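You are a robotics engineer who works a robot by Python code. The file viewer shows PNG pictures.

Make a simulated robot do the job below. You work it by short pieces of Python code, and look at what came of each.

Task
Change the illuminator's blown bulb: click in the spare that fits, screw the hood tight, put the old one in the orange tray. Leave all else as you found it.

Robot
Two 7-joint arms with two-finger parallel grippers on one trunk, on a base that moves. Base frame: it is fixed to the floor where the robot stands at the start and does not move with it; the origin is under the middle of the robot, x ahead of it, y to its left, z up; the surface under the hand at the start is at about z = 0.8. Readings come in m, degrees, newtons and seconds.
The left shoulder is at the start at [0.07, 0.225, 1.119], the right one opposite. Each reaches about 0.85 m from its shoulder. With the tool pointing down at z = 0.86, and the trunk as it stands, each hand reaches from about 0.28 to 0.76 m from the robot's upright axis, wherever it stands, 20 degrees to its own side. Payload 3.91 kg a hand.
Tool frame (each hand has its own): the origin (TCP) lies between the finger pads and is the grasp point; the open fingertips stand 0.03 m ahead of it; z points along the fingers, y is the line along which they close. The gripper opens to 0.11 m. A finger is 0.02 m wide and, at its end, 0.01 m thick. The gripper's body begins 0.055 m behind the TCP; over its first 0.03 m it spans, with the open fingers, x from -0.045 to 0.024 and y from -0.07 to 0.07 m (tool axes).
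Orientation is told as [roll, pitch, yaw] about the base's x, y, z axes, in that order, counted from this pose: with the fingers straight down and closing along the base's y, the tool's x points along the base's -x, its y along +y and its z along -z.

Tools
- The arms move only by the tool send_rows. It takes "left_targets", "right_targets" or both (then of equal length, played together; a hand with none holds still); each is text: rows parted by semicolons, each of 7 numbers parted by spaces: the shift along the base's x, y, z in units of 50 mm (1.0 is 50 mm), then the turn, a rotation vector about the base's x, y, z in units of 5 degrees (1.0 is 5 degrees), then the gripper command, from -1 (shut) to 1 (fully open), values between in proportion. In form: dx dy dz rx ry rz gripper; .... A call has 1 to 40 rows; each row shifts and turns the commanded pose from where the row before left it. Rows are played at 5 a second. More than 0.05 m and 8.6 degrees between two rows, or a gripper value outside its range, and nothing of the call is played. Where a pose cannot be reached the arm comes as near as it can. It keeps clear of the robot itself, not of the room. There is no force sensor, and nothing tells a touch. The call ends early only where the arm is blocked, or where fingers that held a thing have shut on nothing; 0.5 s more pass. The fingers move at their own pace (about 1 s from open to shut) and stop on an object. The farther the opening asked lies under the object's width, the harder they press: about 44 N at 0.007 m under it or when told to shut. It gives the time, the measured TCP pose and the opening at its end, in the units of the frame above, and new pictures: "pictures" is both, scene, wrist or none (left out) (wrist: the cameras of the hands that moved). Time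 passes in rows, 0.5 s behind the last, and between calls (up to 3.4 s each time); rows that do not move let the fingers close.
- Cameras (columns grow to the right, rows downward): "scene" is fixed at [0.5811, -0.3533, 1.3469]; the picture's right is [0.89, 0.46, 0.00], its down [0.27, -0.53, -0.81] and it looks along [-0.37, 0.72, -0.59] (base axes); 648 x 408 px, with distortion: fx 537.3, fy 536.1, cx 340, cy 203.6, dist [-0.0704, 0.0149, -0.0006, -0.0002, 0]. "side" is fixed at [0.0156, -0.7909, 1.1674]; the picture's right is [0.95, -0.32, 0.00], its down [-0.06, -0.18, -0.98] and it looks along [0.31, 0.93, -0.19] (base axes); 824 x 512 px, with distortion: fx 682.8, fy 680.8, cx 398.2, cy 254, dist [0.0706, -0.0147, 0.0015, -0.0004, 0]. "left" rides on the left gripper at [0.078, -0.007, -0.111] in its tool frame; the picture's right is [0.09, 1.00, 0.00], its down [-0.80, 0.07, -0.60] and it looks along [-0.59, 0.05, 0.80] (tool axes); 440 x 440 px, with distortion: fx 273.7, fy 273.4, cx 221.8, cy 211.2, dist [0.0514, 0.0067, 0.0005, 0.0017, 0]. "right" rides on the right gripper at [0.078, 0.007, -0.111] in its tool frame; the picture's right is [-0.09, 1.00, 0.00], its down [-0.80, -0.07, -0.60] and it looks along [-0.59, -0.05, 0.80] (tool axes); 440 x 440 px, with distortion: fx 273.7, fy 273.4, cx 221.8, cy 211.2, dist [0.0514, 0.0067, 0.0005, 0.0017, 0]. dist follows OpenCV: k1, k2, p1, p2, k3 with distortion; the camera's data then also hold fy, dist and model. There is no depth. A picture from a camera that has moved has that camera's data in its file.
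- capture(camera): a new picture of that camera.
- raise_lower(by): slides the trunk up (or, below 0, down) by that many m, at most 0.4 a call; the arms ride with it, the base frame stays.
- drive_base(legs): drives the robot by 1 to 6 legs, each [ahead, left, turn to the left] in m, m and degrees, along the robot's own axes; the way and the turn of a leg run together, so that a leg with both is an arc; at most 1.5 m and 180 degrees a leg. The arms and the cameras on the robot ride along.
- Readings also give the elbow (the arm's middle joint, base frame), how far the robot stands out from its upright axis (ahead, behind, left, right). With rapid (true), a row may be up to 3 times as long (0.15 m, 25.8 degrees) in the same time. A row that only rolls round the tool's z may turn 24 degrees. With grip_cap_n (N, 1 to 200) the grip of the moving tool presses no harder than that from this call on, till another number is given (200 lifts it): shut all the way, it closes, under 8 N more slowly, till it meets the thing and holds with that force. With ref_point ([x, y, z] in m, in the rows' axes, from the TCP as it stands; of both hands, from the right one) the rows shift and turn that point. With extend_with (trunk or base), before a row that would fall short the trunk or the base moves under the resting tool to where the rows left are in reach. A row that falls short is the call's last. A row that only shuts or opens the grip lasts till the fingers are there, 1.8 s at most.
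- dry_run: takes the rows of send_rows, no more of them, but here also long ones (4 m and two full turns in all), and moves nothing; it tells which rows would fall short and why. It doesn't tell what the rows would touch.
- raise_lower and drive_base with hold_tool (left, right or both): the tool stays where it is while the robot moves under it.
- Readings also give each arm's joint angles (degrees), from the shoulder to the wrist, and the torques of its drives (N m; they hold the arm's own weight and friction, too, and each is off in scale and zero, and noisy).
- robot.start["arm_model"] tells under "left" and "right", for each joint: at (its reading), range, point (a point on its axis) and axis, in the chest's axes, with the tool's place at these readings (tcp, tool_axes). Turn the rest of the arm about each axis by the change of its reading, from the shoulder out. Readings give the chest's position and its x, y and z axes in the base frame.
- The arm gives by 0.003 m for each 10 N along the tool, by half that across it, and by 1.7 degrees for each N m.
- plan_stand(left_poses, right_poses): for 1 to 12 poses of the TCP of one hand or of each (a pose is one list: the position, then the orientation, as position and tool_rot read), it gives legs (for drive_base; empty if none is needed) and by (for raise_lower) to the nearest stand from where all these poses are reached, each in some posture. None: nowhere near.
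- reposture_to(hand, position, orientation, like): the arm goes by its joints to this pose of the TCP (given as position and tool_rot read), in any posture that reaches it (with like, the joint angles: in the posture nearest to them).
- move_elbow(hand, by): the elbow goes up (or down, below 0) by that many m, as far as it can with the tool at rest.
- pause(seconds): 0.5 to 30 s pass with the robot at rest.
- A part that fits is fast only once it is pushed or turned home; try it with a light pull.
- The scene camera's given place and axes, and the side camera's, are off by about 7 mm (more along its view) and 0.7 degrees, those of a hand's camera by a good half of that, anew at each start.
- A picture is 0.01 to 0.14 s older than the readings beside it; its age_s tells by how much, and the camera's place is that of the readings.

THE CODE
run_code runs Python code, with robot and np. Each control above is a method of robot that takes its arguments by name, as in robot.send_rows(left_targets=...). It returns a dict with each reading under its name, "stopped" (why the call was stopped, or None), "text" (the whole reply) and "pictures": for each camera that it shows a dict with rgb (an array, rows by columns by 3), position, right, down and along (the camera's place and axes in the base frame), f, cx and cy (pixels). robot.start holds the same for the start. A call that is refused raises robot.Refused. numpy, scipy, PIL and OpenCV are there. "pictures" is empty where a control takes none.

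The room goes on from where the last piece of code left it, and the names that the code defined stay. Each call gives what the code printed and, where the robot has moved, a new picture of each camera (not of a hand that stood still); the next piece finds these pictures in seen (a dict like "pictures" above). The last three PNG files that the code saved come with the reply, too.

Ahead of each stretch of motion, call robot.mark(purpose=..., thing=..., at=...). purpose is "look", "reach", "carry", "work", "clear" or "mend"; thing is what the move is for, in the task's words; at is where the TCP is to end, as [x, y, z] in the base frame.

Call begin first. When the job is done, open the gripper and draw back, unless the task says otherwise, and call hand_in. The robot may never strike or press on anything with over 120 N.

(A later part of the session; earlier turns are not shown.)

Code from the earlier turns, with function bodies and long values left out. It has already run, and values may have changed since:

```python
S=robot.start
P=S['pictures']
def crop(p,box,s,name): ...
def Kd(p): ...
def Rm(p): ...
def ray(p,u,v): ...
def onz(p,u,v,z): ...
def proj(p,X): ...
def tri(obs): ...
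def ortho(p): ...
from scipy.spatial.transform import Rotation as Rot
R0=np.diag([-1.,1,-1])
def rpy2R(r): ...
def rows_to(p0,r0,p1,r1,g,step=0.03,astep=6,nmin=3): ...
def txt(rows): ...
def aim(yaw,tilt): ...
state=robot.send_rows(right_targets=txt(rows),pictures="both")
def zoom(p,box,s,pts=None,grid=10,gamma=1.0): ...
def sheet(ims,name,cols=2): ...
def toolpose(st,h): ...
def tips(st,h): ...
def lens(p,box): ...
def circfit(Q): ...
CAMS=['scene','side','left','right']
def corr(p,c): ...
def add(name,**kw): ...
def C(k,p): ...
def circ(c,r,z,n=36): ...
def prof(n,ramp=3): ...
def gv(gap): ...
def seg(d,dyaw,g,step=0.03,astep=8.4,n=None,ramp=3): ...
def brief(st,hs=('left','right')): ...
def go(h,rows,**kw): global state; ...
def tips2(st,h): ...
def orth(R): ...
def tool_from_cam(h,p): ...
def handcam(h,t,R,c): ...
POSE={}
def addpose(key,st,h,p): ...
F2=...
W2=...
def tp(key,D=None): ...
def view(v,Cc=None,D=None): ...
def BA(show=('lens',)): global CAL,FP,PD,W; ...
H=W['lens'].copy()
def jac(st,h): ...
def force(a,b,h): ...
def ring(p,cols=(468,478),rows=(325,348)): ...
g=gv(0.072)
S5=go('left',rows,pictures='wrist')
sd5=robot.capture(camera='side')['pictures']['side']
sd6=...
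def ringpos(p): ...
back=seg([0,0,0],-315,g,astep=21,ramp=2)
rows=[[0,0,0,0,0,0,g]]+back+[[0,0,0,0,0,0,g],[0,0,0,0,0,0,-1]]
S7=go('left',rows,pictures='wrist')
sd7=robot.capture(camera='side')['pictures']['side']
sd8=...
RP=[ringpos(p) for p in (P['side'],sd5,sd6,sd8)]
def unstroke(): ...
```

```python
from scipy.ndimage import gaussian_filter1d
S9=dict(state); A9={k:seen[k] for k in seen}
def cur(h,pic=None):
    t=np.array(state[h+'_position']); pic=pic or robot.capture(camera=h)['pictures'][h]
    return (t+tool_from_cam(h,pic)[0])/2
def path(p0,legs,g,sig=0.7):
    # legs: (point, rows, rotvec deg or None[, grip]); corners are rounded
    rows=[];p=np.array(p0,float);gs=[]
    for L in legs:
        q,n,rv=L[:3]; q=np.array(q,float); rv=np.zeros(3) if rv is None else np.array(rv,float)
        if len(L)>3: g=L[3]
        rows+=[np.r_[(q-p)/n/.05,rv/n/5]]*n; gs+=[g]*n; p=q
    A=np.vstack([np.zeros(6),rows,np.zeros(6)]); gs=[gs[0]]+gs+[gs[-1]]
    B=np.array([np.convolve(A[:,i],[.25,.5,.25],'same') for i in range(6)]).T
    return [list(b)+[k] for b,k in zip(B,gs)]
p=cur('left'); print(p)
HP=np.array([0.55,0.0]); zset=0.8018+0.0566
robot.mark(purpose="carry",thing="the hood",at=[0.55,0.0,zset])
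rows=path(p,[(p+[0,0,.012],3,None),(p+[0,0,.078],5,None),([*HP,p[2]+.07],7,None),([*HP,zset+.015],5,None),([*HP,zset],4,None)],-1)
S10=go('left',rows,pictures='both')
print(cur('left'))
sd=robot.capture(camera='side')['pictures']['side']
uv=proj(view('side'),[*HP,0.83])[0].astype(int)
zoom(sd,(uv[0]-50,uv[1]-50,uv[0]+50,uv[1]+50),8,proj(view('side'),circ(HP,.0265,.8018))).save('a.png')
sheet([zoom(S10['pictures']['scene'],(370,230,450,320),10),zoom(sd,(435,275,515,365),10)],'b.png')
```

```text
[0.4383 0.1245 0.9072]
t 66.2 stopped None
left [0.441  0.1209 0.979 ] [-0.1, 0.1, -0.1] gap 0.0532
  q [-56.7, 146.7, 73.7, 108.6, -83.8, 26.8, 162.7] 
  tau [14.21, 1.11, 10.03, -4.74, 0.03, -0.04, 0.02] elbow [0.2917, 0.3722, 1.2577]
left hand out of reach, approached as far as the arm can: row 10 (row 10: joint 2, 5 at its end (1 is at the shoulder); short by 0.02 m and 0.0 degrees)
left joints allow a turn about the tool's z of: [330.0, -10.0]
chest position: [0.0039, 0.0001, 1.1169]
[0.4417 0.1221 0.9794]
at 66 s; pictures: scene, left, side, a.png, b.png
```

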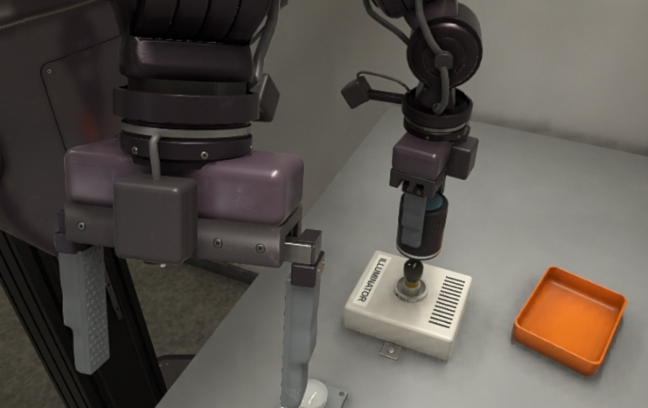

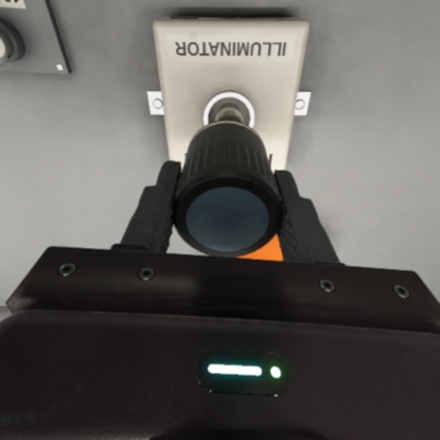

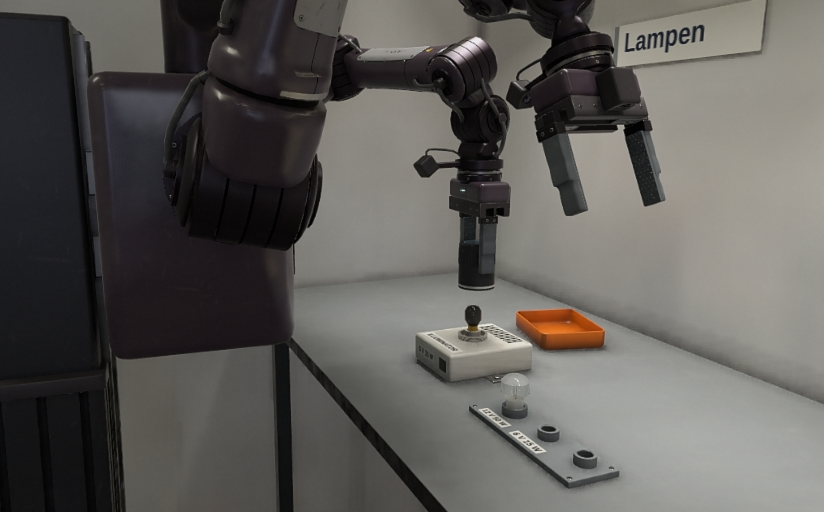

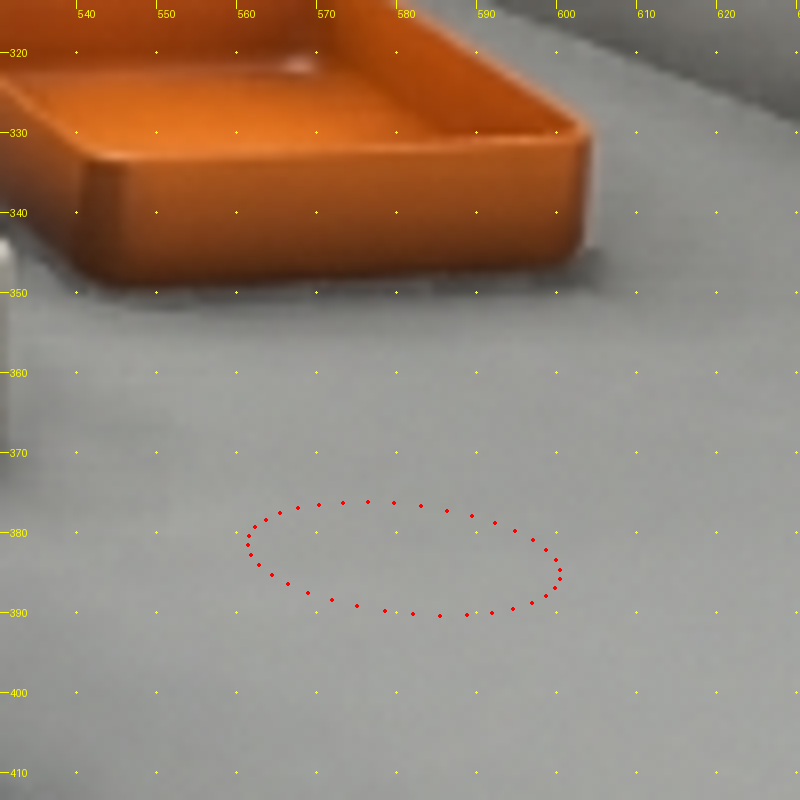

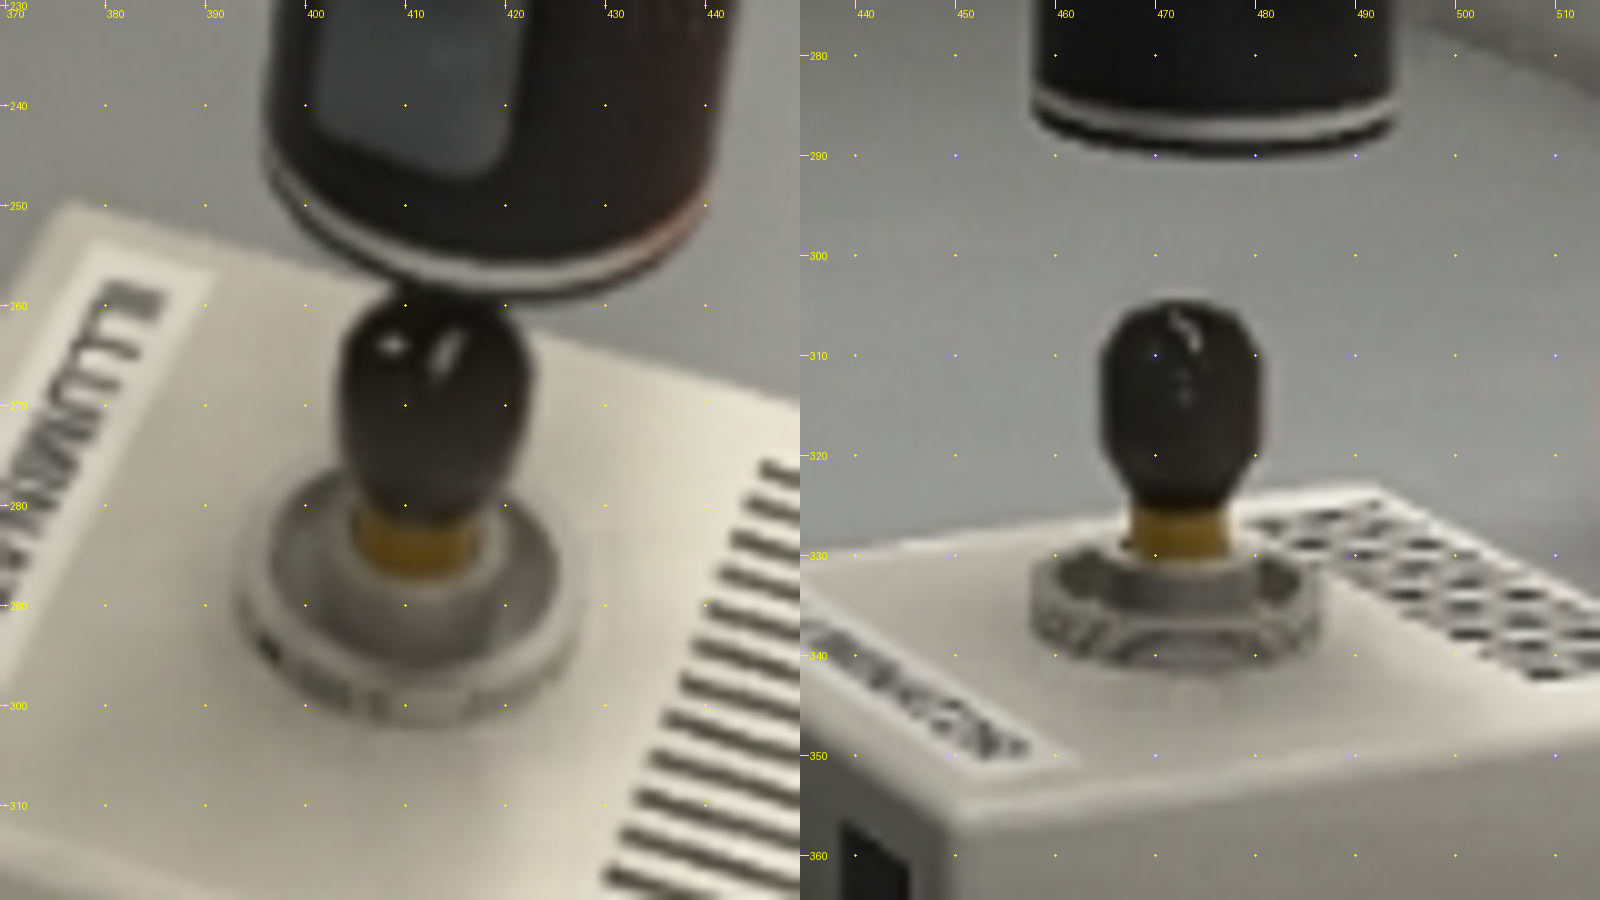

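```python
A10={k:seen[k] for k in seen}
def dr(h,rows): return robot.dry_run(**{h+'_targets':txt(rows)})['text']
def long(p,pts,g=-1):
    rows=[];p=np.array(p,float)
    for q in pts:
        rv=q[3:] if len(q)>3 else [0,0,0]
        rows.append(list((np.array(q[:3])-p)/.05)+list(np.array(rv)/5)+[g]); p=np.array(q[:3])
    return rows
p=cur('left'); print(p)
print('zero',dr('left',[[0,0,0,0,0,0,-1]]*2))
for q in [(0.55,0.0),(0.58,0.07),(0.43,0.26),(0.50,0.26),(0.30,0.12)]:
    print(q,dr('left',long(p,[(*q,0.965),(*q,zset)])))
pr=cur('right'); rv=(aim(-72,0)*aim(-72,22).inv()).as_rotvec(degrees=True)
base=[(0.37,-0.383,0.92,*rv),(0.37,-0.383,0.85),(0.37,-0.383,0.93),(H[0],H[1],0.95),(H[0],H[1],0.89),(H[0],H[1],0.96)]
print('base',dr('right',long(pr,base,1)))
for q in [(0.58,0.07),(0.43,0.26),(0.50,0.26)]:
    print(q,dr('right',long(pr,base+[(*q,0.96,0,0,72),(*q,0.855),(*q,0.965),(H[0],H[1],0.965),(H[0],H[1],0.90),(H[0],H[1],0.90,0,0,-315)],1)))
```

```text
[0.4417 0.1221 0.9794]
zero every row is in reach
(0.55, 0.0) left hand would fall short: row 1, 2 (row 1: joint 2, 5 at its end (1 is at the shoulder); short by 0.161 m and 0.0 degrees; another posture of the arm reaches the last pose; with extend_with the robot looks for a place from which the rows are in reach)
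(0.58, 0.07) left hand would fall short: row 1, 2 (row 1: joint 2, 5 at its end (1 is at the shoulder); short by 0.145 m and 0.0 degrees; another posture of the arm reaches the last pose; with extend_with the robot looks for a place from which the rows are in reach)
(0.43, 0.26) every row is in reach
(0.5, 0.26) every row is in reach
(0.3, 0.12) left hand would fall short: row 1, 2 (row 1: joint 5, 7 at its end (1 is at the shoulder); short by 0.082 m and 0.0 degrees; another posture of the arm reaches the last pose; with extend_with the robot looks for a place from which the rows are in reach)
base right hand would fall short: row 1, 2, 3, 4, 5, 6 (row 1: joint 3, 5 at its end (1 is at the shoulder); short by 0.083 m and 7.0 degrees; no clear posture reaches the last pose from here; it does with the base 0.071 m ahead and 0.071 to the left; with extend_with the robot looks for a place from which the rows are in reach)
(0.58, 0.07) right hand would fall short: row 1, 2, 3, 4, 5, 6, 7, 8, 9, 10, 11, 12 (row 1: joint 3, 5 at its end (1 is at the shoulder); short by 0.083 m and 7.0 degrees; no clear posture reaches the last pose from here; it does with the base 0.071 m ahead and 0.071 to the left; with extend_with the robot looks for a place from which the rows are in reach)
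(0.43, 0.26) right hand would fall short: row 1, 2, 3, 4, 5, 6, 7, 8, 9, 10, 11, 12 (row 1: joint 3, 5 at its end (1 is at the shoulder); short by 0.083 m and 7.0 degrees; no clear posture reaches the last pose from here; it does with the base 0.071 m ahead and 0.071 to the left; with extend_with the robot looks for a place from which the rows are in reach)
(0.5, 0.26) right hand would fall short: row 1, 2, 3, 4, 5, 6, 7, 8, 9, 10, 11, 12 (row 1: joint 3, 5 at its end (1 is at the shoulder); short by 0.083 m and 7.0 degrees; no clear posture reaches the last pose from here; it does with the base 0.071 m ahead and 0.071 to the left; with extend_with the robot looks for a place from which the rows are in reach)
at 66 s; pictures: scene, side
```

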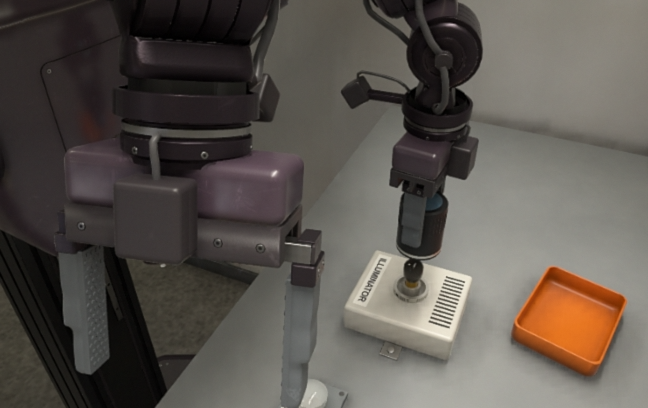

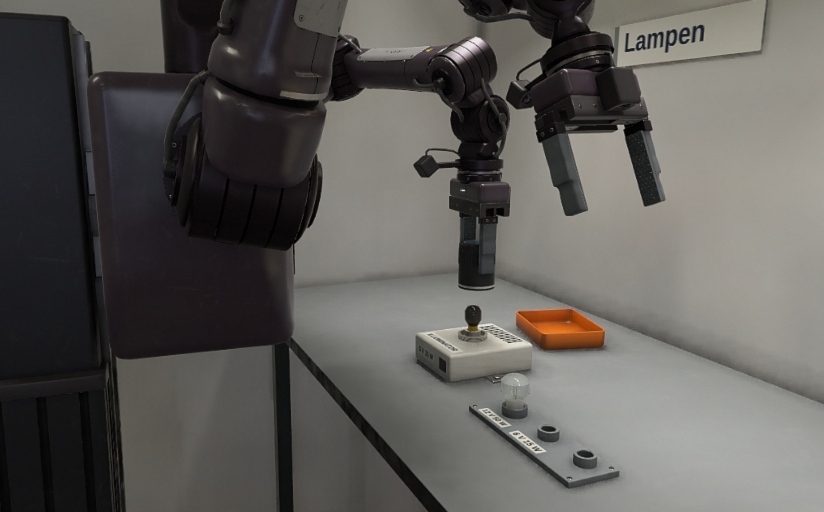

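```python
AM={h:{k:np.array(v,float) for k,v in S['arm_model'][h].items()} for h in ('left','right')}
def rod(a,t):
    K=np.array([[0,-a[2],a[1]],[a[2],0,-a[0]],[-a[1],a[0],0]]); return np.eye(3)+np.sin(t)*K+(1-np.cos(t))*K@K
CH=np.array(state['chest position']); CA=orth(np.array(state['chest axes']).T)
def fk(h,q,ch=None):
    m=AM[h]; pts=m['point'].copy();ax=m['axis']/np.linalg.norm(m['axis'],axis=1)[:,None];tcp=m['tcp'].copy();T=orth(m['tool_axes'].T);dq=np.radians(np.array(q)-m['at'])
    for i in range(7):
        R=rod(ax[i],dq[i]); pts[i+1:]=(pts[i+1:]-pts[i])@R.T+pts[i]; ax[i+1:]=ax[i+1:]@R.T; tcp=R@(tcp-pts[i])+pts[i]; T=R@T
    ch=CH if ch is None else ch
    pts=pts@CA.T+ch; ax=ax@CA.T; tcp=CA@tcp+ch; T=CA@T
    return tcp,T,np.c_[np.cross(ax,tcp-pts),ax].T,pts
for h in AM: print(fk(h,state[h+'_joint angles'])[0],state[h+'_position'],fk(h,state[h+'_joint angles'])[3][3],state[h+'_elbow'])
def ik5(h,p,q0,z=(0,0,-1),ch=None,it=60):
    q=np.array(q0,float); lo,hi=AM[h]['range'].T
    for _ in range(it):
        t,T,J,pts=fk(h,q,ch); e=np.r_[p-t,0.3*np.cross(T[:,2],z)]
        if np.linalg.norm(e)<1e-4 and T[:,2]@z>0: return q,pts[3]
        Pz=np.eye(3)-np.outer(T[:,2],T[:,2]); Jw=np.vstack([J[:3],0.3*Pz@J[3:]])
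        d=Jw.T@np.linalg.solve(Jw@Jw.T+1e-4*np.eye(6),e); d=np.degrees(d); d*=min(1,20/np.abs(d).max()); q=np.clip(q+d,lo,hi)
    return None
rng=np.random.default_rng(0)
def sols(h,p,n=150,**kw):
    lo,hi=AM[h]['range'].T; out=[]
    for _ in range(n):
        r=ik5(h,np.array(p),rng.uniform(lo,hi),**kw)
        if r is not None and all(np.abs(r[0][:6]-o[0][:6]).max()>14 for o in out): out.append(r)
    return sorted(out,key=lambda r:r[0][0])
for h,p in [('right',(0.37,-0.383,0.85)),('right',(0.37,-0.383,0.93)),('right',(H[0],H[1],0.89)),('right',(H[0],H[1],0.96)),('right',(0.63,0.19,0.88)),('left',(0.63,0.19,0.88))]:
    print(h,p)
    for q,e in sols(h,p): print('   ',q[:6].round(0),e.round(2))
```

```text
[0.4391 0.1207 0.9808] [0.441, 0.1209, 0.979] [0.2924 0.372  1.2561] [0.2917, 0.3722, 1.2577]
[ 0.4161 -0.2229  1.1111] [0.4197, -0.2213, 1.1113] [ 0.1461 -0.3083  1.3961] [0.1454, -0.305, 1.3985]
right (0.37, -0.383, 0.85)
    [-36. 100.  31. 119. -81.   4.] [ 0.12 -0.52  1.16]
    [-22. 109.  11. 120. -70.   9.] [ 0.13 -0.51  1.21]
    [-22. 147. -14. 124. -26.  22.] [ 0.18 -0.39  1.34]
    [-19. 126.  -3. 122. -51.  16.] [ 0.15 -0.47  1.28]
    [117. -23. 119. 121.  63.  13.] [ 0.33 -0.13  1.24]
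    [132. -13. 134. 123.  43.  19.] [ 0.3  -0.17  1.3 ]
    [ 135.   82. -139.  118.  -84.    3.] [ 0.12 -0.52  1.15]
    [141.  -3. 144. 124.  26.  22.] [ 0.27 -0.22  1.34]
right (0.37, -0.383, 0.93)
    [ -8. 115.   9. 121. -78.  21.] [ 0.11 -0.5   1.24]
    [ -7. 147. -12. 125. -37.  33.] [ 0.12 -0.39  1.36]
    [ -5. 136.  -6. 124. -52.  30.] [ 0.11 -0.44  1.33]
    [135. -23. 120. 123.  58.  28.] [ 0.28 -0.13  1.31]
    [160.  -1. 147. 126.  15.  36.] [ 0.19 -0.23  1.39]
right (np.float64(0.43848547330904286), np.float64(0.12410090372548975), 0.89)
    [ 105.  -11. -102.   73.  -80.   19.] [ 0.35 -0.15  1.19]
    [ 117.  -14. -115.   78.  -64.   32.] [ 0.33 -0.14  1.24]
    [ 128.  -18. -127.   83.  -44.   41.] [ 0.3  -0.12  1.28]
right (np.float64(0.43848547330904286), np.float64(0.12410090372548975), 0.96)
    [ 119.  -12. -104.   74.  -78.   32.] [ 0.33 -0.15  1.25]
    [ 128.  -14. -116.   79.  -62.   43.] [ 0.3  -0.14  1.29]
    [ 143.  -19. -132.   85.  -27.   53.] [ 0.25 -0.11  1.33]
right (0.63, 0.19, 0.88)
left (0.63, 0.19, 0.88)
    [ 100.   17. -110.   48.  -84.   18.] [0.36 0.29 1.16]
    [107. -22. 125.  53.  76.  29.] [0.35 0.13 1.19]
    [ 109.   14. -129.   56.  -71.   34.] [0.35 0.28 1.2 ]
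    [116. -17. 147.  62.  56.  43.] [0.34 0.15 1.23]
    [ 116.   10. -147.   63.  -52.   45.] [0.34 0.27 1.23]
at 66 s; pictures: none, as the robot has not moved
```

```python
from scipy.optimize import minimize
def best(h,p,z,q0,ch=None):
    lo,hi=AM[h]['range'].T; z=np.array(z,float); p=np.array(p,float)
    u=np.cross(z,[1,0.3,0.1]);u/=np.linalg.norm(u);v=np.cross(z,u)
    def eq(x):
        t,T,J,_=fk(h,np.r_[x[:6]*50,0],ch); return np.r_[(t-p)*3,T[:,2]@u,T[:,2]@v]
    r=minimize(lambda x:-x[6],np.r_[np.array(q0[:6])/50,0],method='SLSQP',constraints=[{'type':'eq','fun':eq},{'type':'ineq','fun':lambda x:np.r_[x[:6]-lo[:6]/50-x[6],hi[:6]/50-x[:6]-x[6]]}],options={'maxiter':60})
    ok=np.abs(eq(r.x)).max()<1e-3 and fk(h,np.r_[r.x[:6]*50,0],ch)[1][:,2]@z>0
    return (r.x[6]*50 if ok else -99),r.x[:6]*50
def zdir(az,tilt): a,t=np.radians([az,tilt]); return np.array([np.sin(t)*np.cos(a),np.sin(t)*np.sin(a),-np.cos(t)])
qA=[130,30,-135,105,-65,20]
for dz in (0,0.08,0.16):
    ch=CH+[0,0,dz]
    print('dz',dz)
    for az,t in [(0,0),(-90,20),(-90,35),(-135,25),(-45,25),(0,25),(180,20),(90,20),(-90,50)]:
        print('  ',az,t,[(round(m),q.round(0).tolist()) for m,q in (best('right',(0.37,-0.383,z),zdir(az,t),qA,ch) for z in (0.85,0.92))])
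```

```text
dz 0
   0 0 [(2, [140.0, 81.0, -145.0, 119.0, -82.0, 4.0]), (-5, [159.0, 77.0, -152.0, 120.0, -89.0, 14.0])]
   -90 20 [(1, [134.0, 62.0, -146.0, 124.0, -83.0, -5.0]), (-3, [150.0, 59.0, -150.0, 126.0, -87.0, 7.0])]
   -90 35 [(-1, [128.0, 44.0, -148.0, 124.0, -85.0, -6.0]), (-3, [143.0, 43.0, -150.0, 128.0, -87.0, 4.0])]
   -135 25 [(0, [128.0, 49.0, -147.0, 110.0, -84.0, 16.0]), (-4, [142.0, 46.0, -151.0, 112.0, -88.0, 25.0])]
   -45 25 [(1, [139.0, 83.0, -146.0, 134.0, -83.0, -26.0]), (-7, [162.0, 80.0, -154.0, 137.0, -91.0, -13.0])]
   0 25 [(10, [124.0, 110.0, -123.0, 134.0, -74.0, -19.0]), (7, [90.0, 105.0, -79.0, 137.0, -77.0, -5.0])]
   180 20 [(1, [129.0, 59.0, -146.0, 104.0, -83.0, 25.0]), (-4, [143.0, 55.0, -151.0, 105.0, -88.0, 34.0])]
   90 20 [(30, [-6.0, 112.0, -13.0, 114.0, -54.0, 30.0]), (-9, [157.0, 90.0, -146.0, 110.0, -93.0, 22.0])]
   -90 50 [(-4, [121.0, 26.0, -151.0, 121.0, -88.0, -4.0]), (-5, [136.0, 26.0, -152.0, 127.0, -89.0, 4.0])]
dz 0.08
   0 0 [(14, [114.0, 80.0, -133.0, 114.0, -70.0, -4.0]), (3, [137.0, 81.0, -144.0, 118.0, -81.0, 3.0])]
   -90 20 [(8, [113.0, 62.0, -139.0, 117.0, -76.0, -15.0]), (2, [131.0, 62.0, -145.0, 123.0, -82.0, -6.0])]
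   -90 35 [(3, [110.0, 44.0, -144.0, 116.0, -81.0, -17.0]), (0, [126.0, 44.0, -147.0, 123.0, -84.0, -8.0])]
   -135 25 [(5, [112.0, 50.0, -142.0, 104.0, -79.0, 7.0]), (1, [126.0, 50.0, -146.0, 109.0, -83.0, 15.0])]
   -45 25 [(16, [106.0, 82.0, -130.0, 128.0, -68.0, -38.0]), (3, [135.0, 83.0, -144.0, 133.0, -81.0, -28.0])]
   0 25 [(-1, [156.0, 142.0, -148.0, 124.0, -85.0, -42.0]), (11, [127.0, 111.0, -128.0, 133.0, -73.0, -21.0])]
   180 20 [(8, [112.0, 59.0, -139.0, 98.0, -76.0, 18.0]), (2, [127.0, 59.0, -145.0, 103.0, -82.0, 24.0])]
   90 20 [(19, [109.0, 87.0, -128.0, 106.0, -65.0, 15.0]), (31, [-8.0, 111.0, -12.0, 113.0, -53.0, 29.0])]
   -90 50 [(-2, [105.0, 25.0, -149.0, 111.0, -86.0, -13.0]), (-4, [119.0, 26.0, -151.0, 120.0, -88.0, -5.0])]
dz 0.16
   0 0 [(25, [89.0, 75.0, -122.0, 106.0, -59.0, -9.0]), (15, [111.0, 79.0, -132.0, 113.0, -69.0, -5.0])]
   -90 20 [(16, [93.0, 60.0, -131.0, 108.0, -68.0, -23.0]), (9, [111.0, 62.0, -138.0, 116.0, -75.0, -17.0])]
   -90 35 [(8, [93.0, 42.0, -139.0, 105.0, -76.0, -25.0]), (4, [108.0, 44.0, -143.0, 115.0, -80.0, -18.0])]
   -135 25 [(11, [95.0, 47.0, -136.0, 94.0, -73.0, 1.0]), (6, [110.0, 50.0, -141.0, 103.0, -78.0, 6.0])]
   -45 25 [(27, [4.0, 75.0, -35.0, 117.0, -57.0, -51.0]), (18, [94.0, 82.0, -120.0, 126.0, -66.0, -39.0])]
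   0 25 [(-50, [207.0, 197.0, -96.0, 103.0, -134.0, -95.0]), (-1, [157.0, 146.0, -148.0, 123.0, -85.0, -44.0])]
   180 20 [(15, [94.0, 56.0, -132.0, 90.0, -69.0, 13.0]), (9, [110.0, 59.0, -138.0, 98.0, -75.0, 17.0])]
   90 20 [(32, [81.0, 81.0, -115.0, 98.0, -52.0, 13.0]), (21, [106.0, 87.0, -126.0, 105.0, -63.0, 14.0])]
   -90 50 [(0, [90.0, 24.0, -147.0, 98.0, -84.0, -19.0]), (-2, [103.0, 25.0, -149.0, 110.0, -86.0, -13.0])]
at 66 s; pictures: none, as the robot has not moved
```

```python
TR=np.array([onz(view('scene'),260+u/4-.5,220+v/4-.5,0.83) for u,v in [(1162,178),(1475,312),(1352,585),(1010,412)]]); print(TR,TR.mean(0))
print(tri([(view('scene'),260+1022/4-.5,220+412/4-.5),(view('side'),543,333)]))
qR=[110,-12,-112,78,-66,28]; qL=[-50,140,60,105,-70,15]
for dz in (0,0.06,0.10,0.14):
    ch=CH+[0,0,dz]; print('dz',dz)
    for h,n,p,z,q0 in [('right','sock',(H[0],H[1],0.885),zdir(0,0),qR),('right','sockhi',(H[0],H[1],0.97),zdir(0,0),qR),('right','hoodL',(0.40,0.25,0.858),zdir(0,0),qR),('right','rack',(0.416,-0.21,0.86),zdir(0,0),qA),('right','rackhi',(0.416,-0.21,0.94),zdir(0,0),qA),
        ('right','tray45',(0.625,0.18,0.84),zdir(36,45),qR),('right','tray20',(0.625,0.18,0.85),zdir(36,20),qR),
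        ('left','sock',(H[0],H[1],0.89),zdir(0,0),qL),('left','sockhi',(H[0],H[1],0.98),zdir(0,0),qL),('left','hoodR',(0.47,0.01,0.858),zdir(0,0),qL),('left','hoodF',(0.30,0.12,0.858),zdir(0,0),qL),('left','tray',(0.625,0.2,0.84),zdir(0,55),qL)]:
        m,q=best(h,p,z,q0,ch); print('  ',h,n,round(m),q.round(0))
```

```text
[[0.5927 0.2762 0.83  ]
 [0.7001 0.2584 0.83  ]
 [0.6761 0.123  0.83  ]
 [0.5697 0.1427 0.83  ]] [0.6346 0.2001 0.83  ]
(array([0.5732, 0.1443, 0.8299]), [0.0001, 0.0001])
dz 0
   right sock 11 [ 110.  -12. -108.   75.  -73.   25.]
   right sockhi 11 [ 124.  -12. -109.   75.  -73.   38.]
   right hoodL -18 [ 112.  -41. -121.   49.  -63.   42.]
   right rack 17 [ 124.   46. -130.  119.  -67.   13.]
   right rackhi 15 [ 139.   44. -132.  120.  -69.   26.]
   right tray45 22 [ 73.  -1. -82.  63. -41. -32.]
   right tray20 -7 [ 101.  -30. -141.   34.  -40.   37.]
   left sock 1 [-65. 146.  67. 111. -75.  16.]
   left sockhi 1 [-56. 146.  73. 109. -83.  27.]
   left hoodR -19 [-85. 166.  85.  88. -86.   5.]
   left hoodF 4 [-62. 143.  64. 139. -68.   8.]
   left tray 1 [-65. 146.  33. 105. -18. -39.]
dz 0.06
   right sock 11 [ 100.  -12. -108.   72.  -73.   15.]
   right sockhi 11 [ 114.  -12. -108.   76.  -73.   28.]
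   right hoodL -20 [  98.  -43. -123.   41.  -68.   32.]
   right rack 20 [ 112.   46. -127.  116.  -64.    4.]
   right rackhi 17 [ 128.   45. -130.  120.  -67.   16.]
   right tray45 21 [ 65.  -2. -82.  58. -32. -32.]
   right tray20 -9 [  92.  -32. -151.   28.  -32.   37.]
   left sock -2 [-68. 149.  59. 110. -65.  11.]
   left sockhi 2 [-64. 145.  72. 111. -80.  18.]
   left hoodR -21 [-87. 168.  75.  87. -76.   4.]
   left hoodF -2 [-68. 149.  54. 135. -60.  -3.]
   left tray -6 [-72. 153.  27.  99.  -9. -41.]
dz 0.1
   right sock 10 [  93.  -13. -108.   69.  -74.    9.]
   right sockhi 11 [ 108.  -12. -108.   75.  -73.   22.]
   right hoodL -22 [  92.  -45. -131.   38.  -62.   33.]
   right rack 21 [ 103.   46. -126.  112.  -63.   -1.]
   right rackhi 18 [ 120.   46. -129.  118.  -66.   10.]
   right tray45 19 [ 61.  -4. -82.  53. -26. -31.]
   right tray20 -12 [  80.  -35. -159.   15.  -31.   40.]
   left sock -5 [-71. 152.  54. 108. -59.   8.]
   left sockhi 0 [-66. 147.  66. 111. -73.  15.]
   left hoodR -22 [-88. 169.  70.  85. -70.   3.]
   left hoodF -6 [-72. 153.  48. 131. -54.  -8.]
   left tray -11 [-77. 158.  23.  94.  -5. -42.]
dz 0.14
   right sock 10 [  85.  -13. -106.   64.  -74.    2.]
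   right sockhi 11 [ 101.  -12. -108.   73.  -73.   16.]
   right hoodL -25 [  87.  -48. -143.   35.  -53.   38.]
   right rack 23 [  95.   45. -124.  108.  -61.   -5.]
   right rackhi 20 [ 112.   46. -127.  116.  -64.    4.]
   right tray45 16 [ 57.  -7. -82.  45. -21. -28.]
   right tray20 -99 [  70.  -34. -193.    7.    2.   47.]
   left sock -8 [-74. 155.  49. 105. -54.   6.]
   left sockhi -2 [-68. 149.  60. 110. -67.  12.]
   left hoodR -25 [-91. 172.  64.  81. -64.   3.]
   left hoodF -10 [-76. 157.  43. 127. -48. -12.]
   left tray -16 [-82. 163.  20.  88.  -2. -43.]
at 66 s; pictures: none, as the robot has not moved
```

```python
pl=cur('left'); pr=cur('right'); 
LW=np.array([0.37,0.37,0.98])
rv=(aim(-90,0)*rpy2R(state['right_tool_rot']).inv()).as_rotvec(degrees=True)
gB=gv(0.05)
rr=path(pr,[([H[0],H[1],0.95],14,rv)],gB)
rl=path(pl,[(LW,8,None)],-1); rl+=[[0]*6+[-1]]*(len(rr)-len(rl))
print(robot.dry_run(left_targets=txt(rl),right_targets=txt(rr))['text'])
h3=W['h3']
ext=long([H[0],H[1],0.95],[(H[0],H[1],0.89),(H[0],H[1],0.94),(0.47,-0.07,0.94),(h3[0],h3[1],0.90),(h3[0],h3[1],0.856)])
print(robot.dry_run(left_targets=txt(rl+[[0]*6+[-1]]*len(ext)),right_targets=txt(rr+ext))['text'])
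```

```text
every row is in reach
every row is in reach
at 66 s; pictures: scene, side
```

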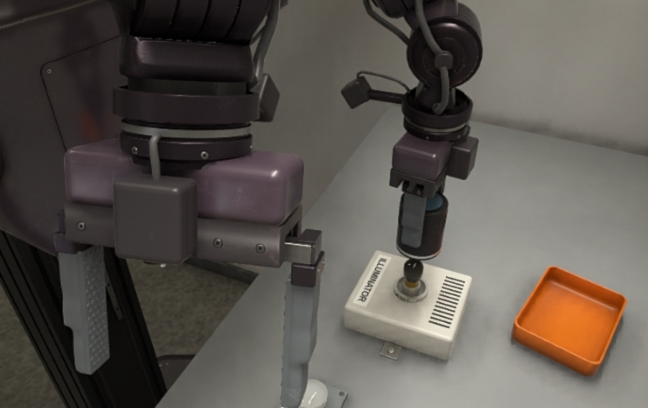

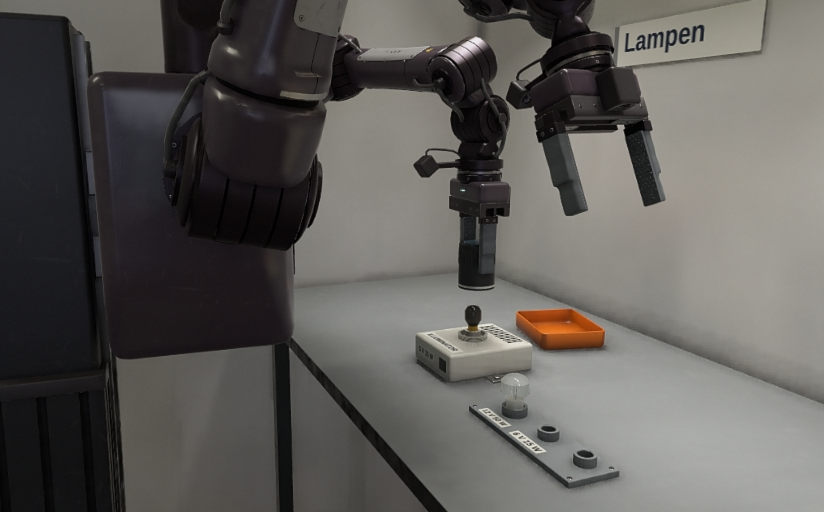

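```python
robot.mark(purpose="reach",thing="the blown bulb",at=[float(H[0]),float(H[1]),0.89])
state=robot.send_rows(left_targets=txt(rl),right_targets=txt(rr),pictures='both'); brief(state); S11=dict(state)
def grab(): return {k:robot.capture(camera=k)['pictures'][k] for k in CAMS}
A11=grab()
addpose('R11',S11,'right',A11['right'])
def tips3(key):
    t,R=tp(key); return np.array([t+R@np.array([sx*FP[0],sy*(POSE[key][3]/2+FP[2]),FP[1]]) for sy in(-1,1) for sx in (1,-1)])
pts=np.vstack([np.array(list(W.values())),circ(H,.0225,.850),tips3('R11')])
zoom(A11['right'],(120,20,330,260),6,proj(view('R11'),pts)).save('a.png')
sheet([zoom(A11['scene'],(370,210,460,300),9,proj(view('scene'),tips3('R11'))),zoom(A11['side'],(430,255,520,345),9,proj(view('side'),tips3('R11')))],'b.png')
for n in W: print(n,proj(view('R11'),W[n])[0].round(1))
```

```text
t 70.5 stopped None
left [0.3697 0.3689 0.9805] [-0.2, 0.1, -0.1] gap 0.0532
  q [-0.3, 127.6, 5.7, 123.1, -70.9, 33.4, 130.8] 
  tau [7.3, 9.15, 8.72, -6.31, 0.03, -0.06, -0.03] elbow [0.0924, 0.4603, 1.3017]
right [0.4368 0.1245 0.9497] [-0.5, -0.2, -90.4] gap 0.0496
  q [127.6, -12.6, -115.8, 80.7, -61.2, 41.9, -84.2] 
  tau [14.73, 6.1, 4.76, -5.62, 0.03, 0.0, 0.0] elbow [0.3028, -0.1425, 1.2847]
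left joints allow a turn about the tool's z of: [310.0, -40.0]
right joints allow a turn about the tool's z of: [260.0, -40.0]
chest position: [0.0042, 0.003, 1.1183]
R11 read [0.4368 0.1245 0.9497] cam [0.4383 0.1233 0.9496]
h2 [220.5 304. ]
h3 [227.8 328.2]
l6a [201.9 311.2]
l6b [202.2 288.5]
lab1 [131.3  84.4]
lab2 [153.6  80. ]
lab3 [169.8 194.7]
lab4 [187.5 192. ]
lens [221.5 174.4]
s1 [180.4 250.1]
s2 [220.1 245.1]
s3 [210.  330.5]
s4 [240.7 327.7]
tab [233.9 184.4]
v1a [268.6 172. ]
v1b [297.9 166.9]
v2a [260.4  69.5]
v2b [297.   61.6]
at 71 s; pictures: scene, right, left, side, a.png, b.png
```

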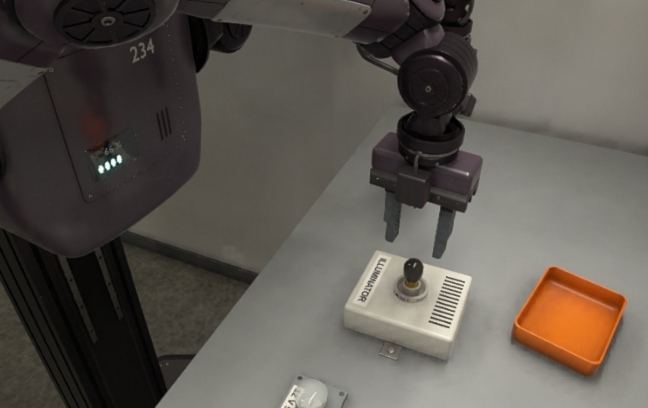

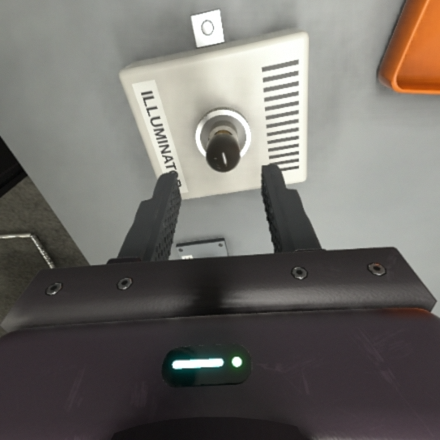

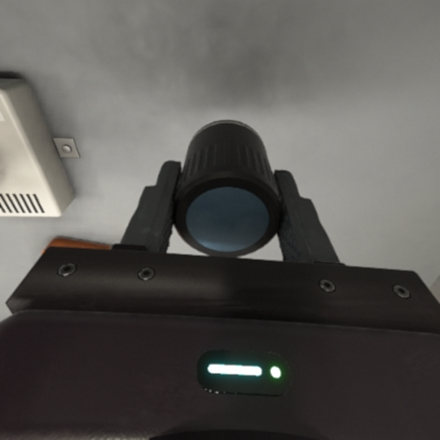

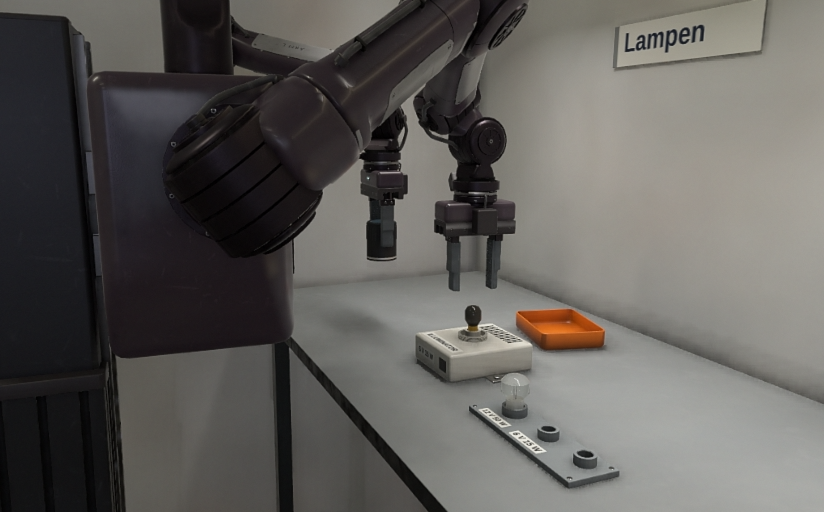

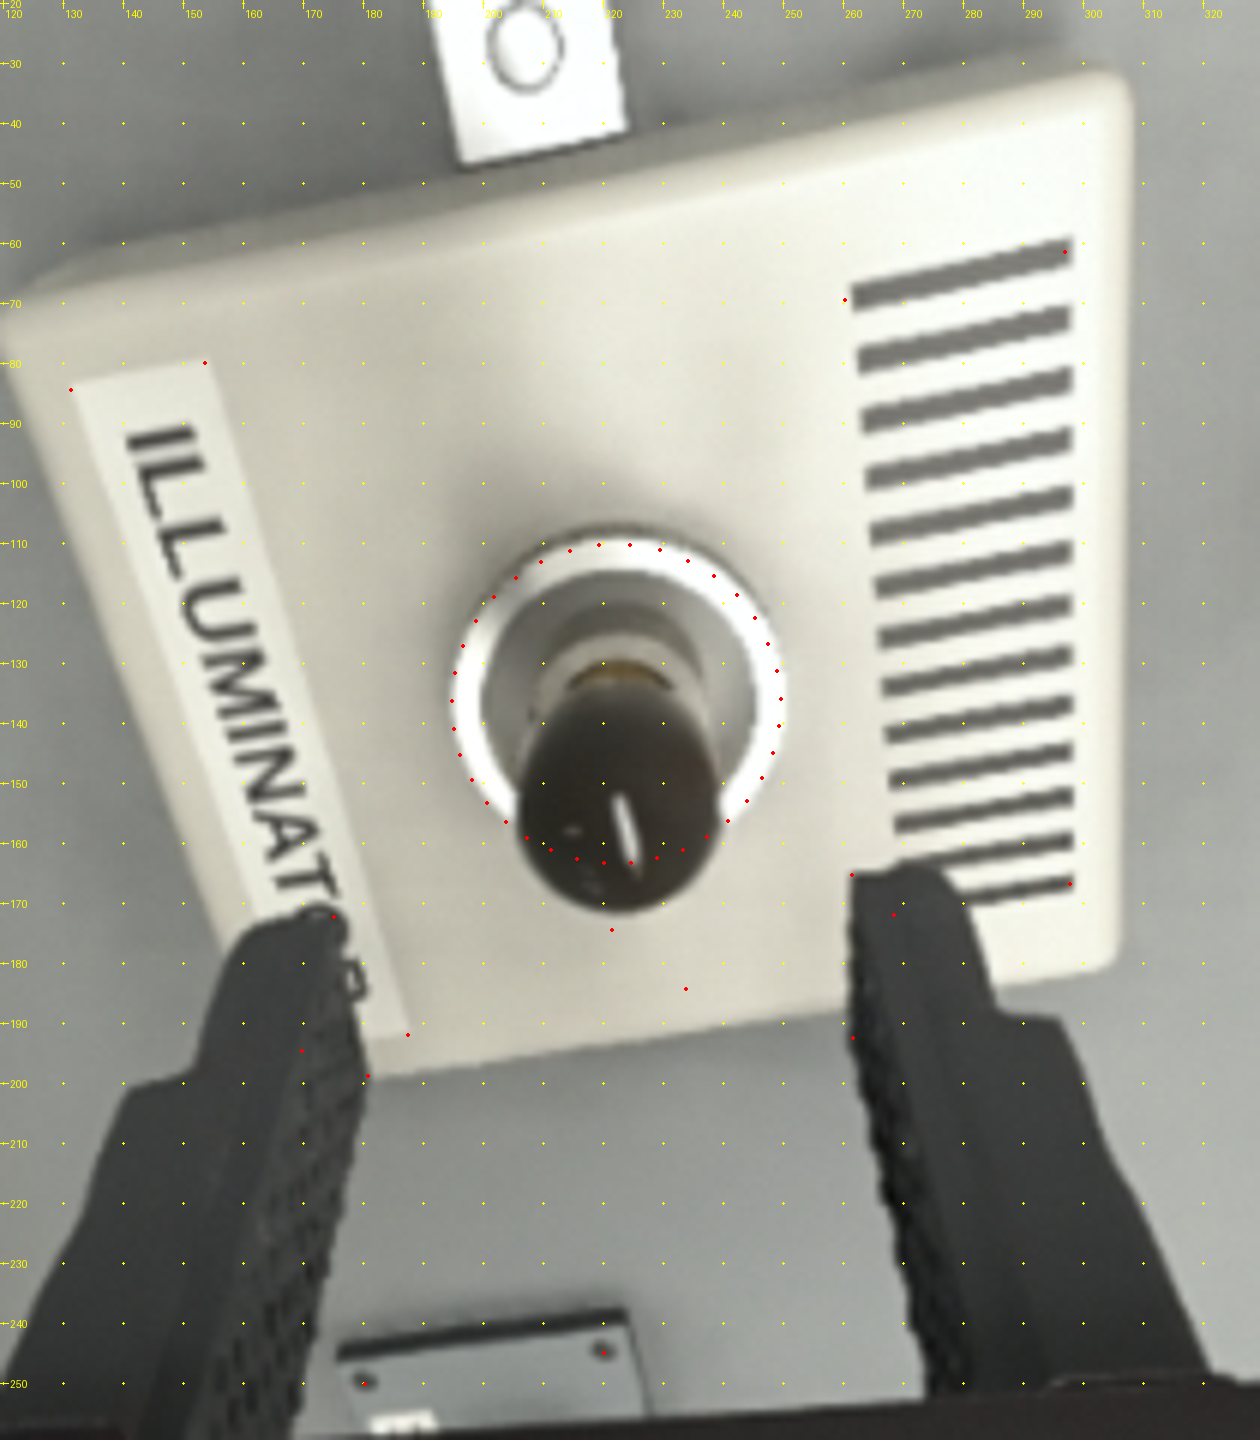

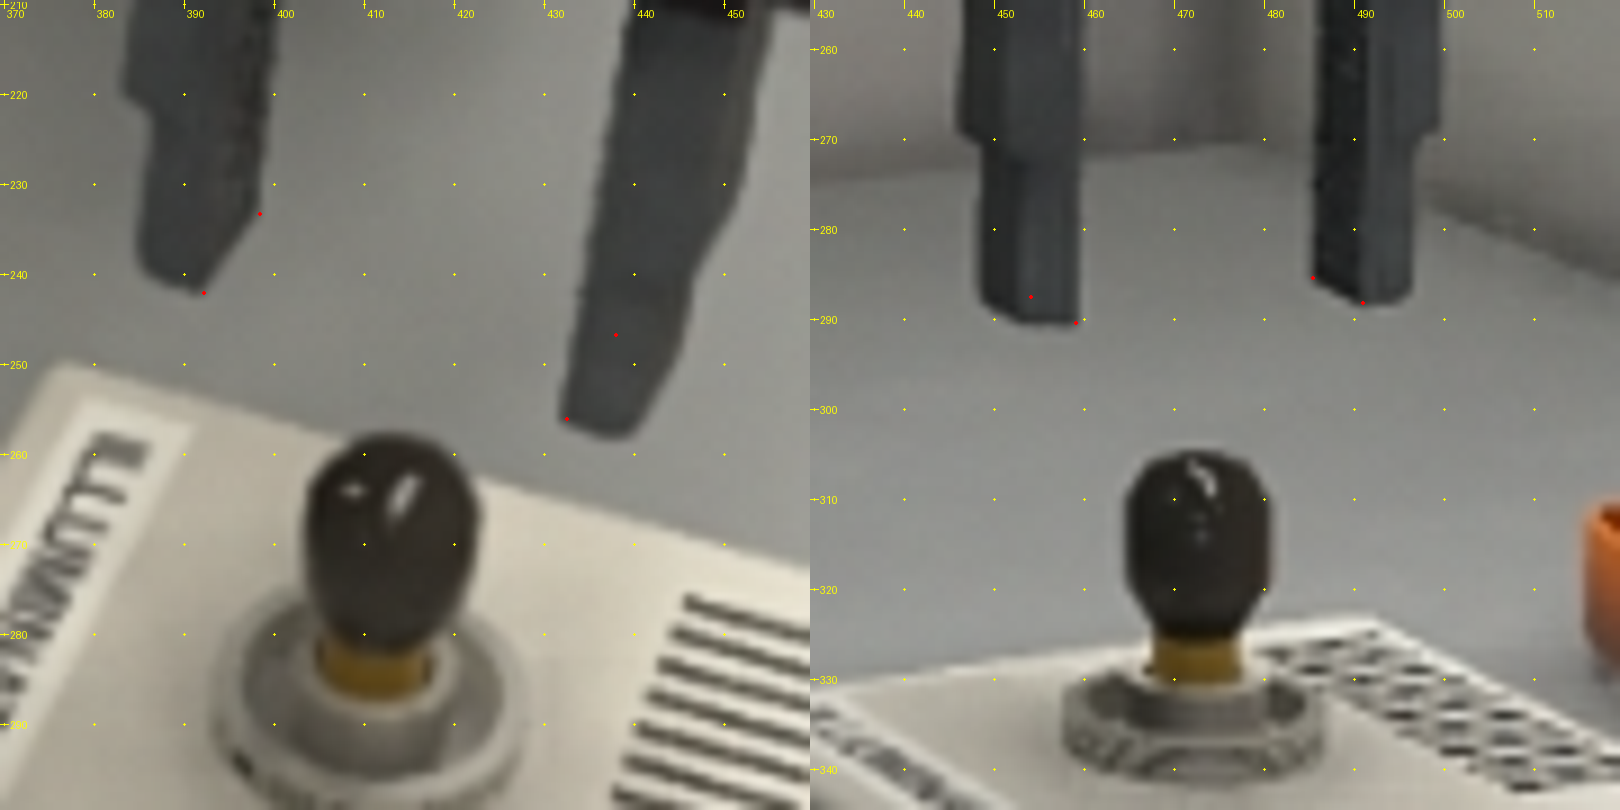

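```python
W2+=[(n,'R11',uv) for n,uv in dict(lab1=(131,83.6),lab2=(154,79),lab4=(187.8,192),v2a=(261.3,69),v2b=(298.1,61),v1b=(298.5,166.6),s1=(180.3,249.6),s2=(220,244.4)).items()]
F2+=[('R11','R11',1,1,(261.2,165.2)),('R11','R11',-1,-1,(180.8,199)),('scene','R11',1,-1,(398.5,233)),('scene','R11',-1,-1,(392,242.4)),('scene','R11',-1,1,(431.6,256.3)),('side','R11',-1,-1,(459.5,290.7)),('side','R11',1,1,(485.4,285.8))]
BA(('lens','tab','v1a','s1','h2','h3'))
H=W['lens'].copy()
def rpy_of(R): return Rot.from_matrix(R@R0).as_euler('xyz',degrees=True)
print(rpy_of(tp('R11')[1]))
zt=W['v1a'][2]
PROF=[(0,.0076),(.019,.0076),(.03,.0125),(.04,.0125),(.048,.0088),(.052,0.0)]
def bulbpts(c,z0,n=24): return np.vstack([circ(c,r,z0+h,n) for h,r in PROF])
M=np.vstack([bulbpts(H,zt),circ(H,.0122,zt+.013),circ(H,.0085,zt+.013)])
sheet([zoom(A11['scene'],(385,250,440,305),12,proj(view('scene'),M)),zoom(A11['side'],(445,295,500,350),12,proj(view('side'),M)),zoom(A11['right'],(190,112,255,178),10,proj(view('R11'),M))],'a.png',3)
```

```text
rms 0.46721713763243167 max 1.65439887252306 finger [0.0096 0.029  0.001 ]
scene [-1.3  1.2 -0.1] [0.45 0.04 0.83]
side [-4.6  1.   0.7] [-0.19  0.05  0.01]
left [-2.  -1.8 -6.5] [0.3  0.2  0.32]
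right [ 1.3 -1.8 -9.7] [-0.24 -0.08 -0.12]
L0 [0.3745 0.3548 1.0202] [-0.5 -0.1  0.2]
R0 [ 0.3739 -0.0281  1.1114] [0.3 0.3 0.3]
R1 [ 0.4195 -0.2197  1.1113] [-0.3  0.2 -0.2]
L2 [0.4383 0.1218 0.9625] [ 0.7 -0.3 -0. ]
R11 [0.4375 0.1237 0.9495] [-0.1 -0.2 -0.2]
lens [0.4386 0.1242 0.9109] [0.5 0.5 1.7]
tab [0.4447 0.0524 0.8046] [0.5 0.6 1.9]
v1a [0.4778 0.0854 0.8427] [0.5 0.6 1.7]
s1 [ 0.3678 -0.0383  0.8087] [0.6 0.7 1.8]
h2 [ 0.4104 -0.144   0.819 ] [0.7 0.9 1.8]
h3 [ 0.4157 -0.2088  0.8191] [0.8 1.  1.8]
[ -0.5689  -0.256  -90.3726]
at 71 s; pictures: a.png
```

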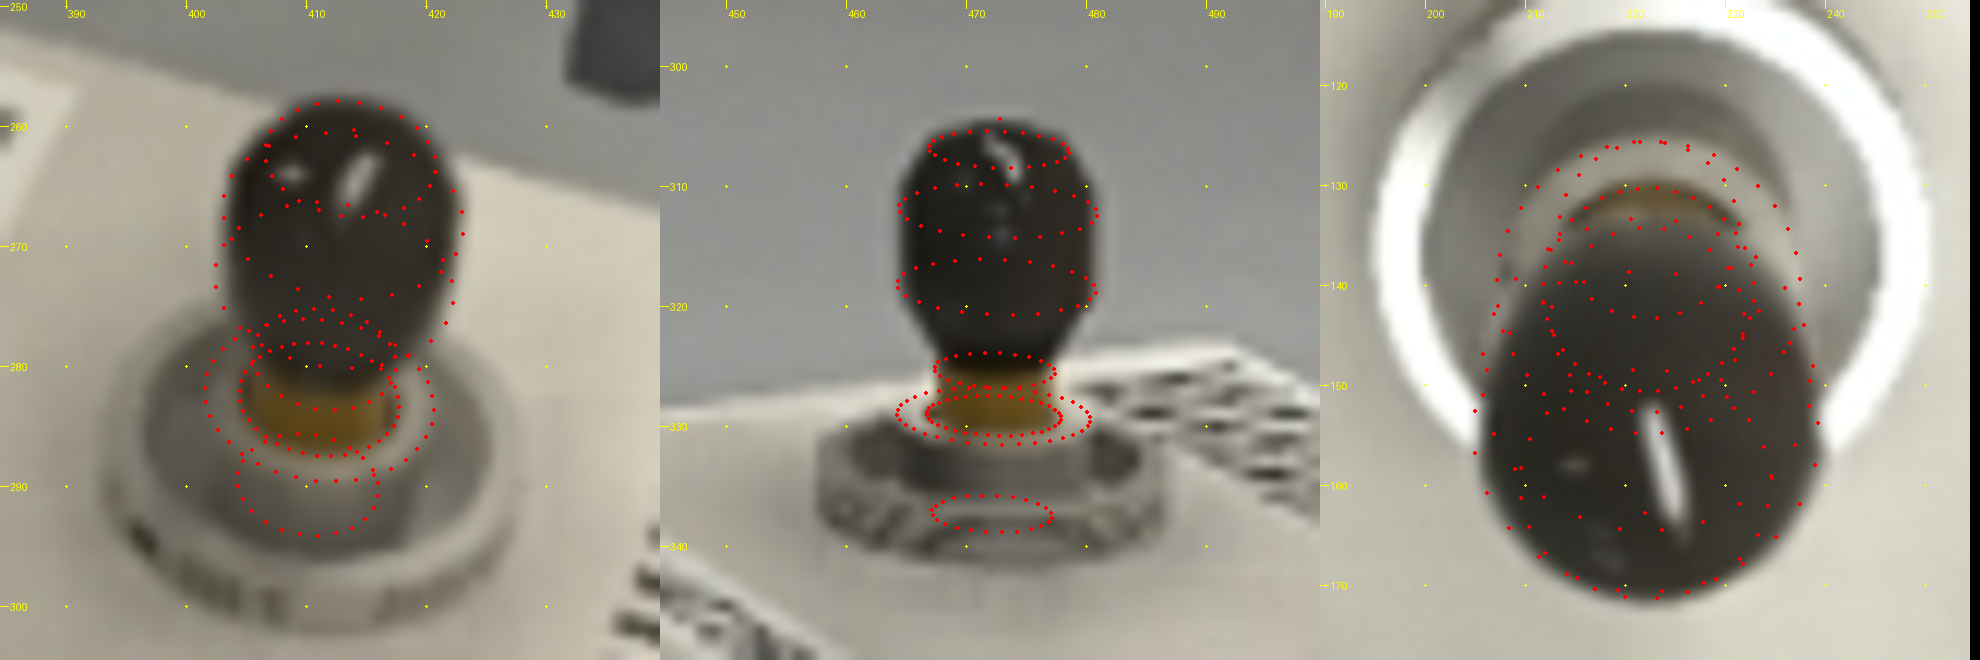

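```python
def rv_to(R,yaw,tilt=0): return (aim(yaw,tilt)*Rot.from_matrix(R@R0).inv()).as_rotvec(degrees=True)
t,R=tp('R11')
robot.mark(purpose="reach",thing="the blown bulb",at=[float(H[0]),float(H[1]),0.891])
rows=path(t,[([H[0],H[1],0.891],4,rv_to(R,-90))],gB)+[[0]*6+[-1]]
S12=go('right',rows,grip_cap_n=18)
A12=grab(); addpose('R12',S12,'right',A12['right'])
sheet([zoom(A12['scene'],(385,250,440,305),12,proj(view('scene'),M)),zoom(A12['side'],(445,295,500,350),12,proj(view('side'),M)),zoom(A12['right'],(165,125,275,235),6,proj(view('R12'),M))],'a.png',3)
```

```text
t 73.9 stopped None
right [0.439 0.124 0.89 ] [0.0, -0.1, -89.6] gap 0.0241
  q [121.0, -14.0, -118.9, 81.1, -57.5, 34.8, -82.7] 
  tau [16.17, 5.52, 4.65, -5.75, -0.33, -0.28, 0.04] elbow [0.321, -0.1355, 1.2577]
right joints allow a turn about the tool's z of: [270.0, -40.0]
chest position: [0.0038, 0.003, 1.1183]
R12 read [0.439 0.124 0.89 ] cam [0.4375 0.1242 0.8892]
at 74 s; pictures: scene, right, side, a.png
```

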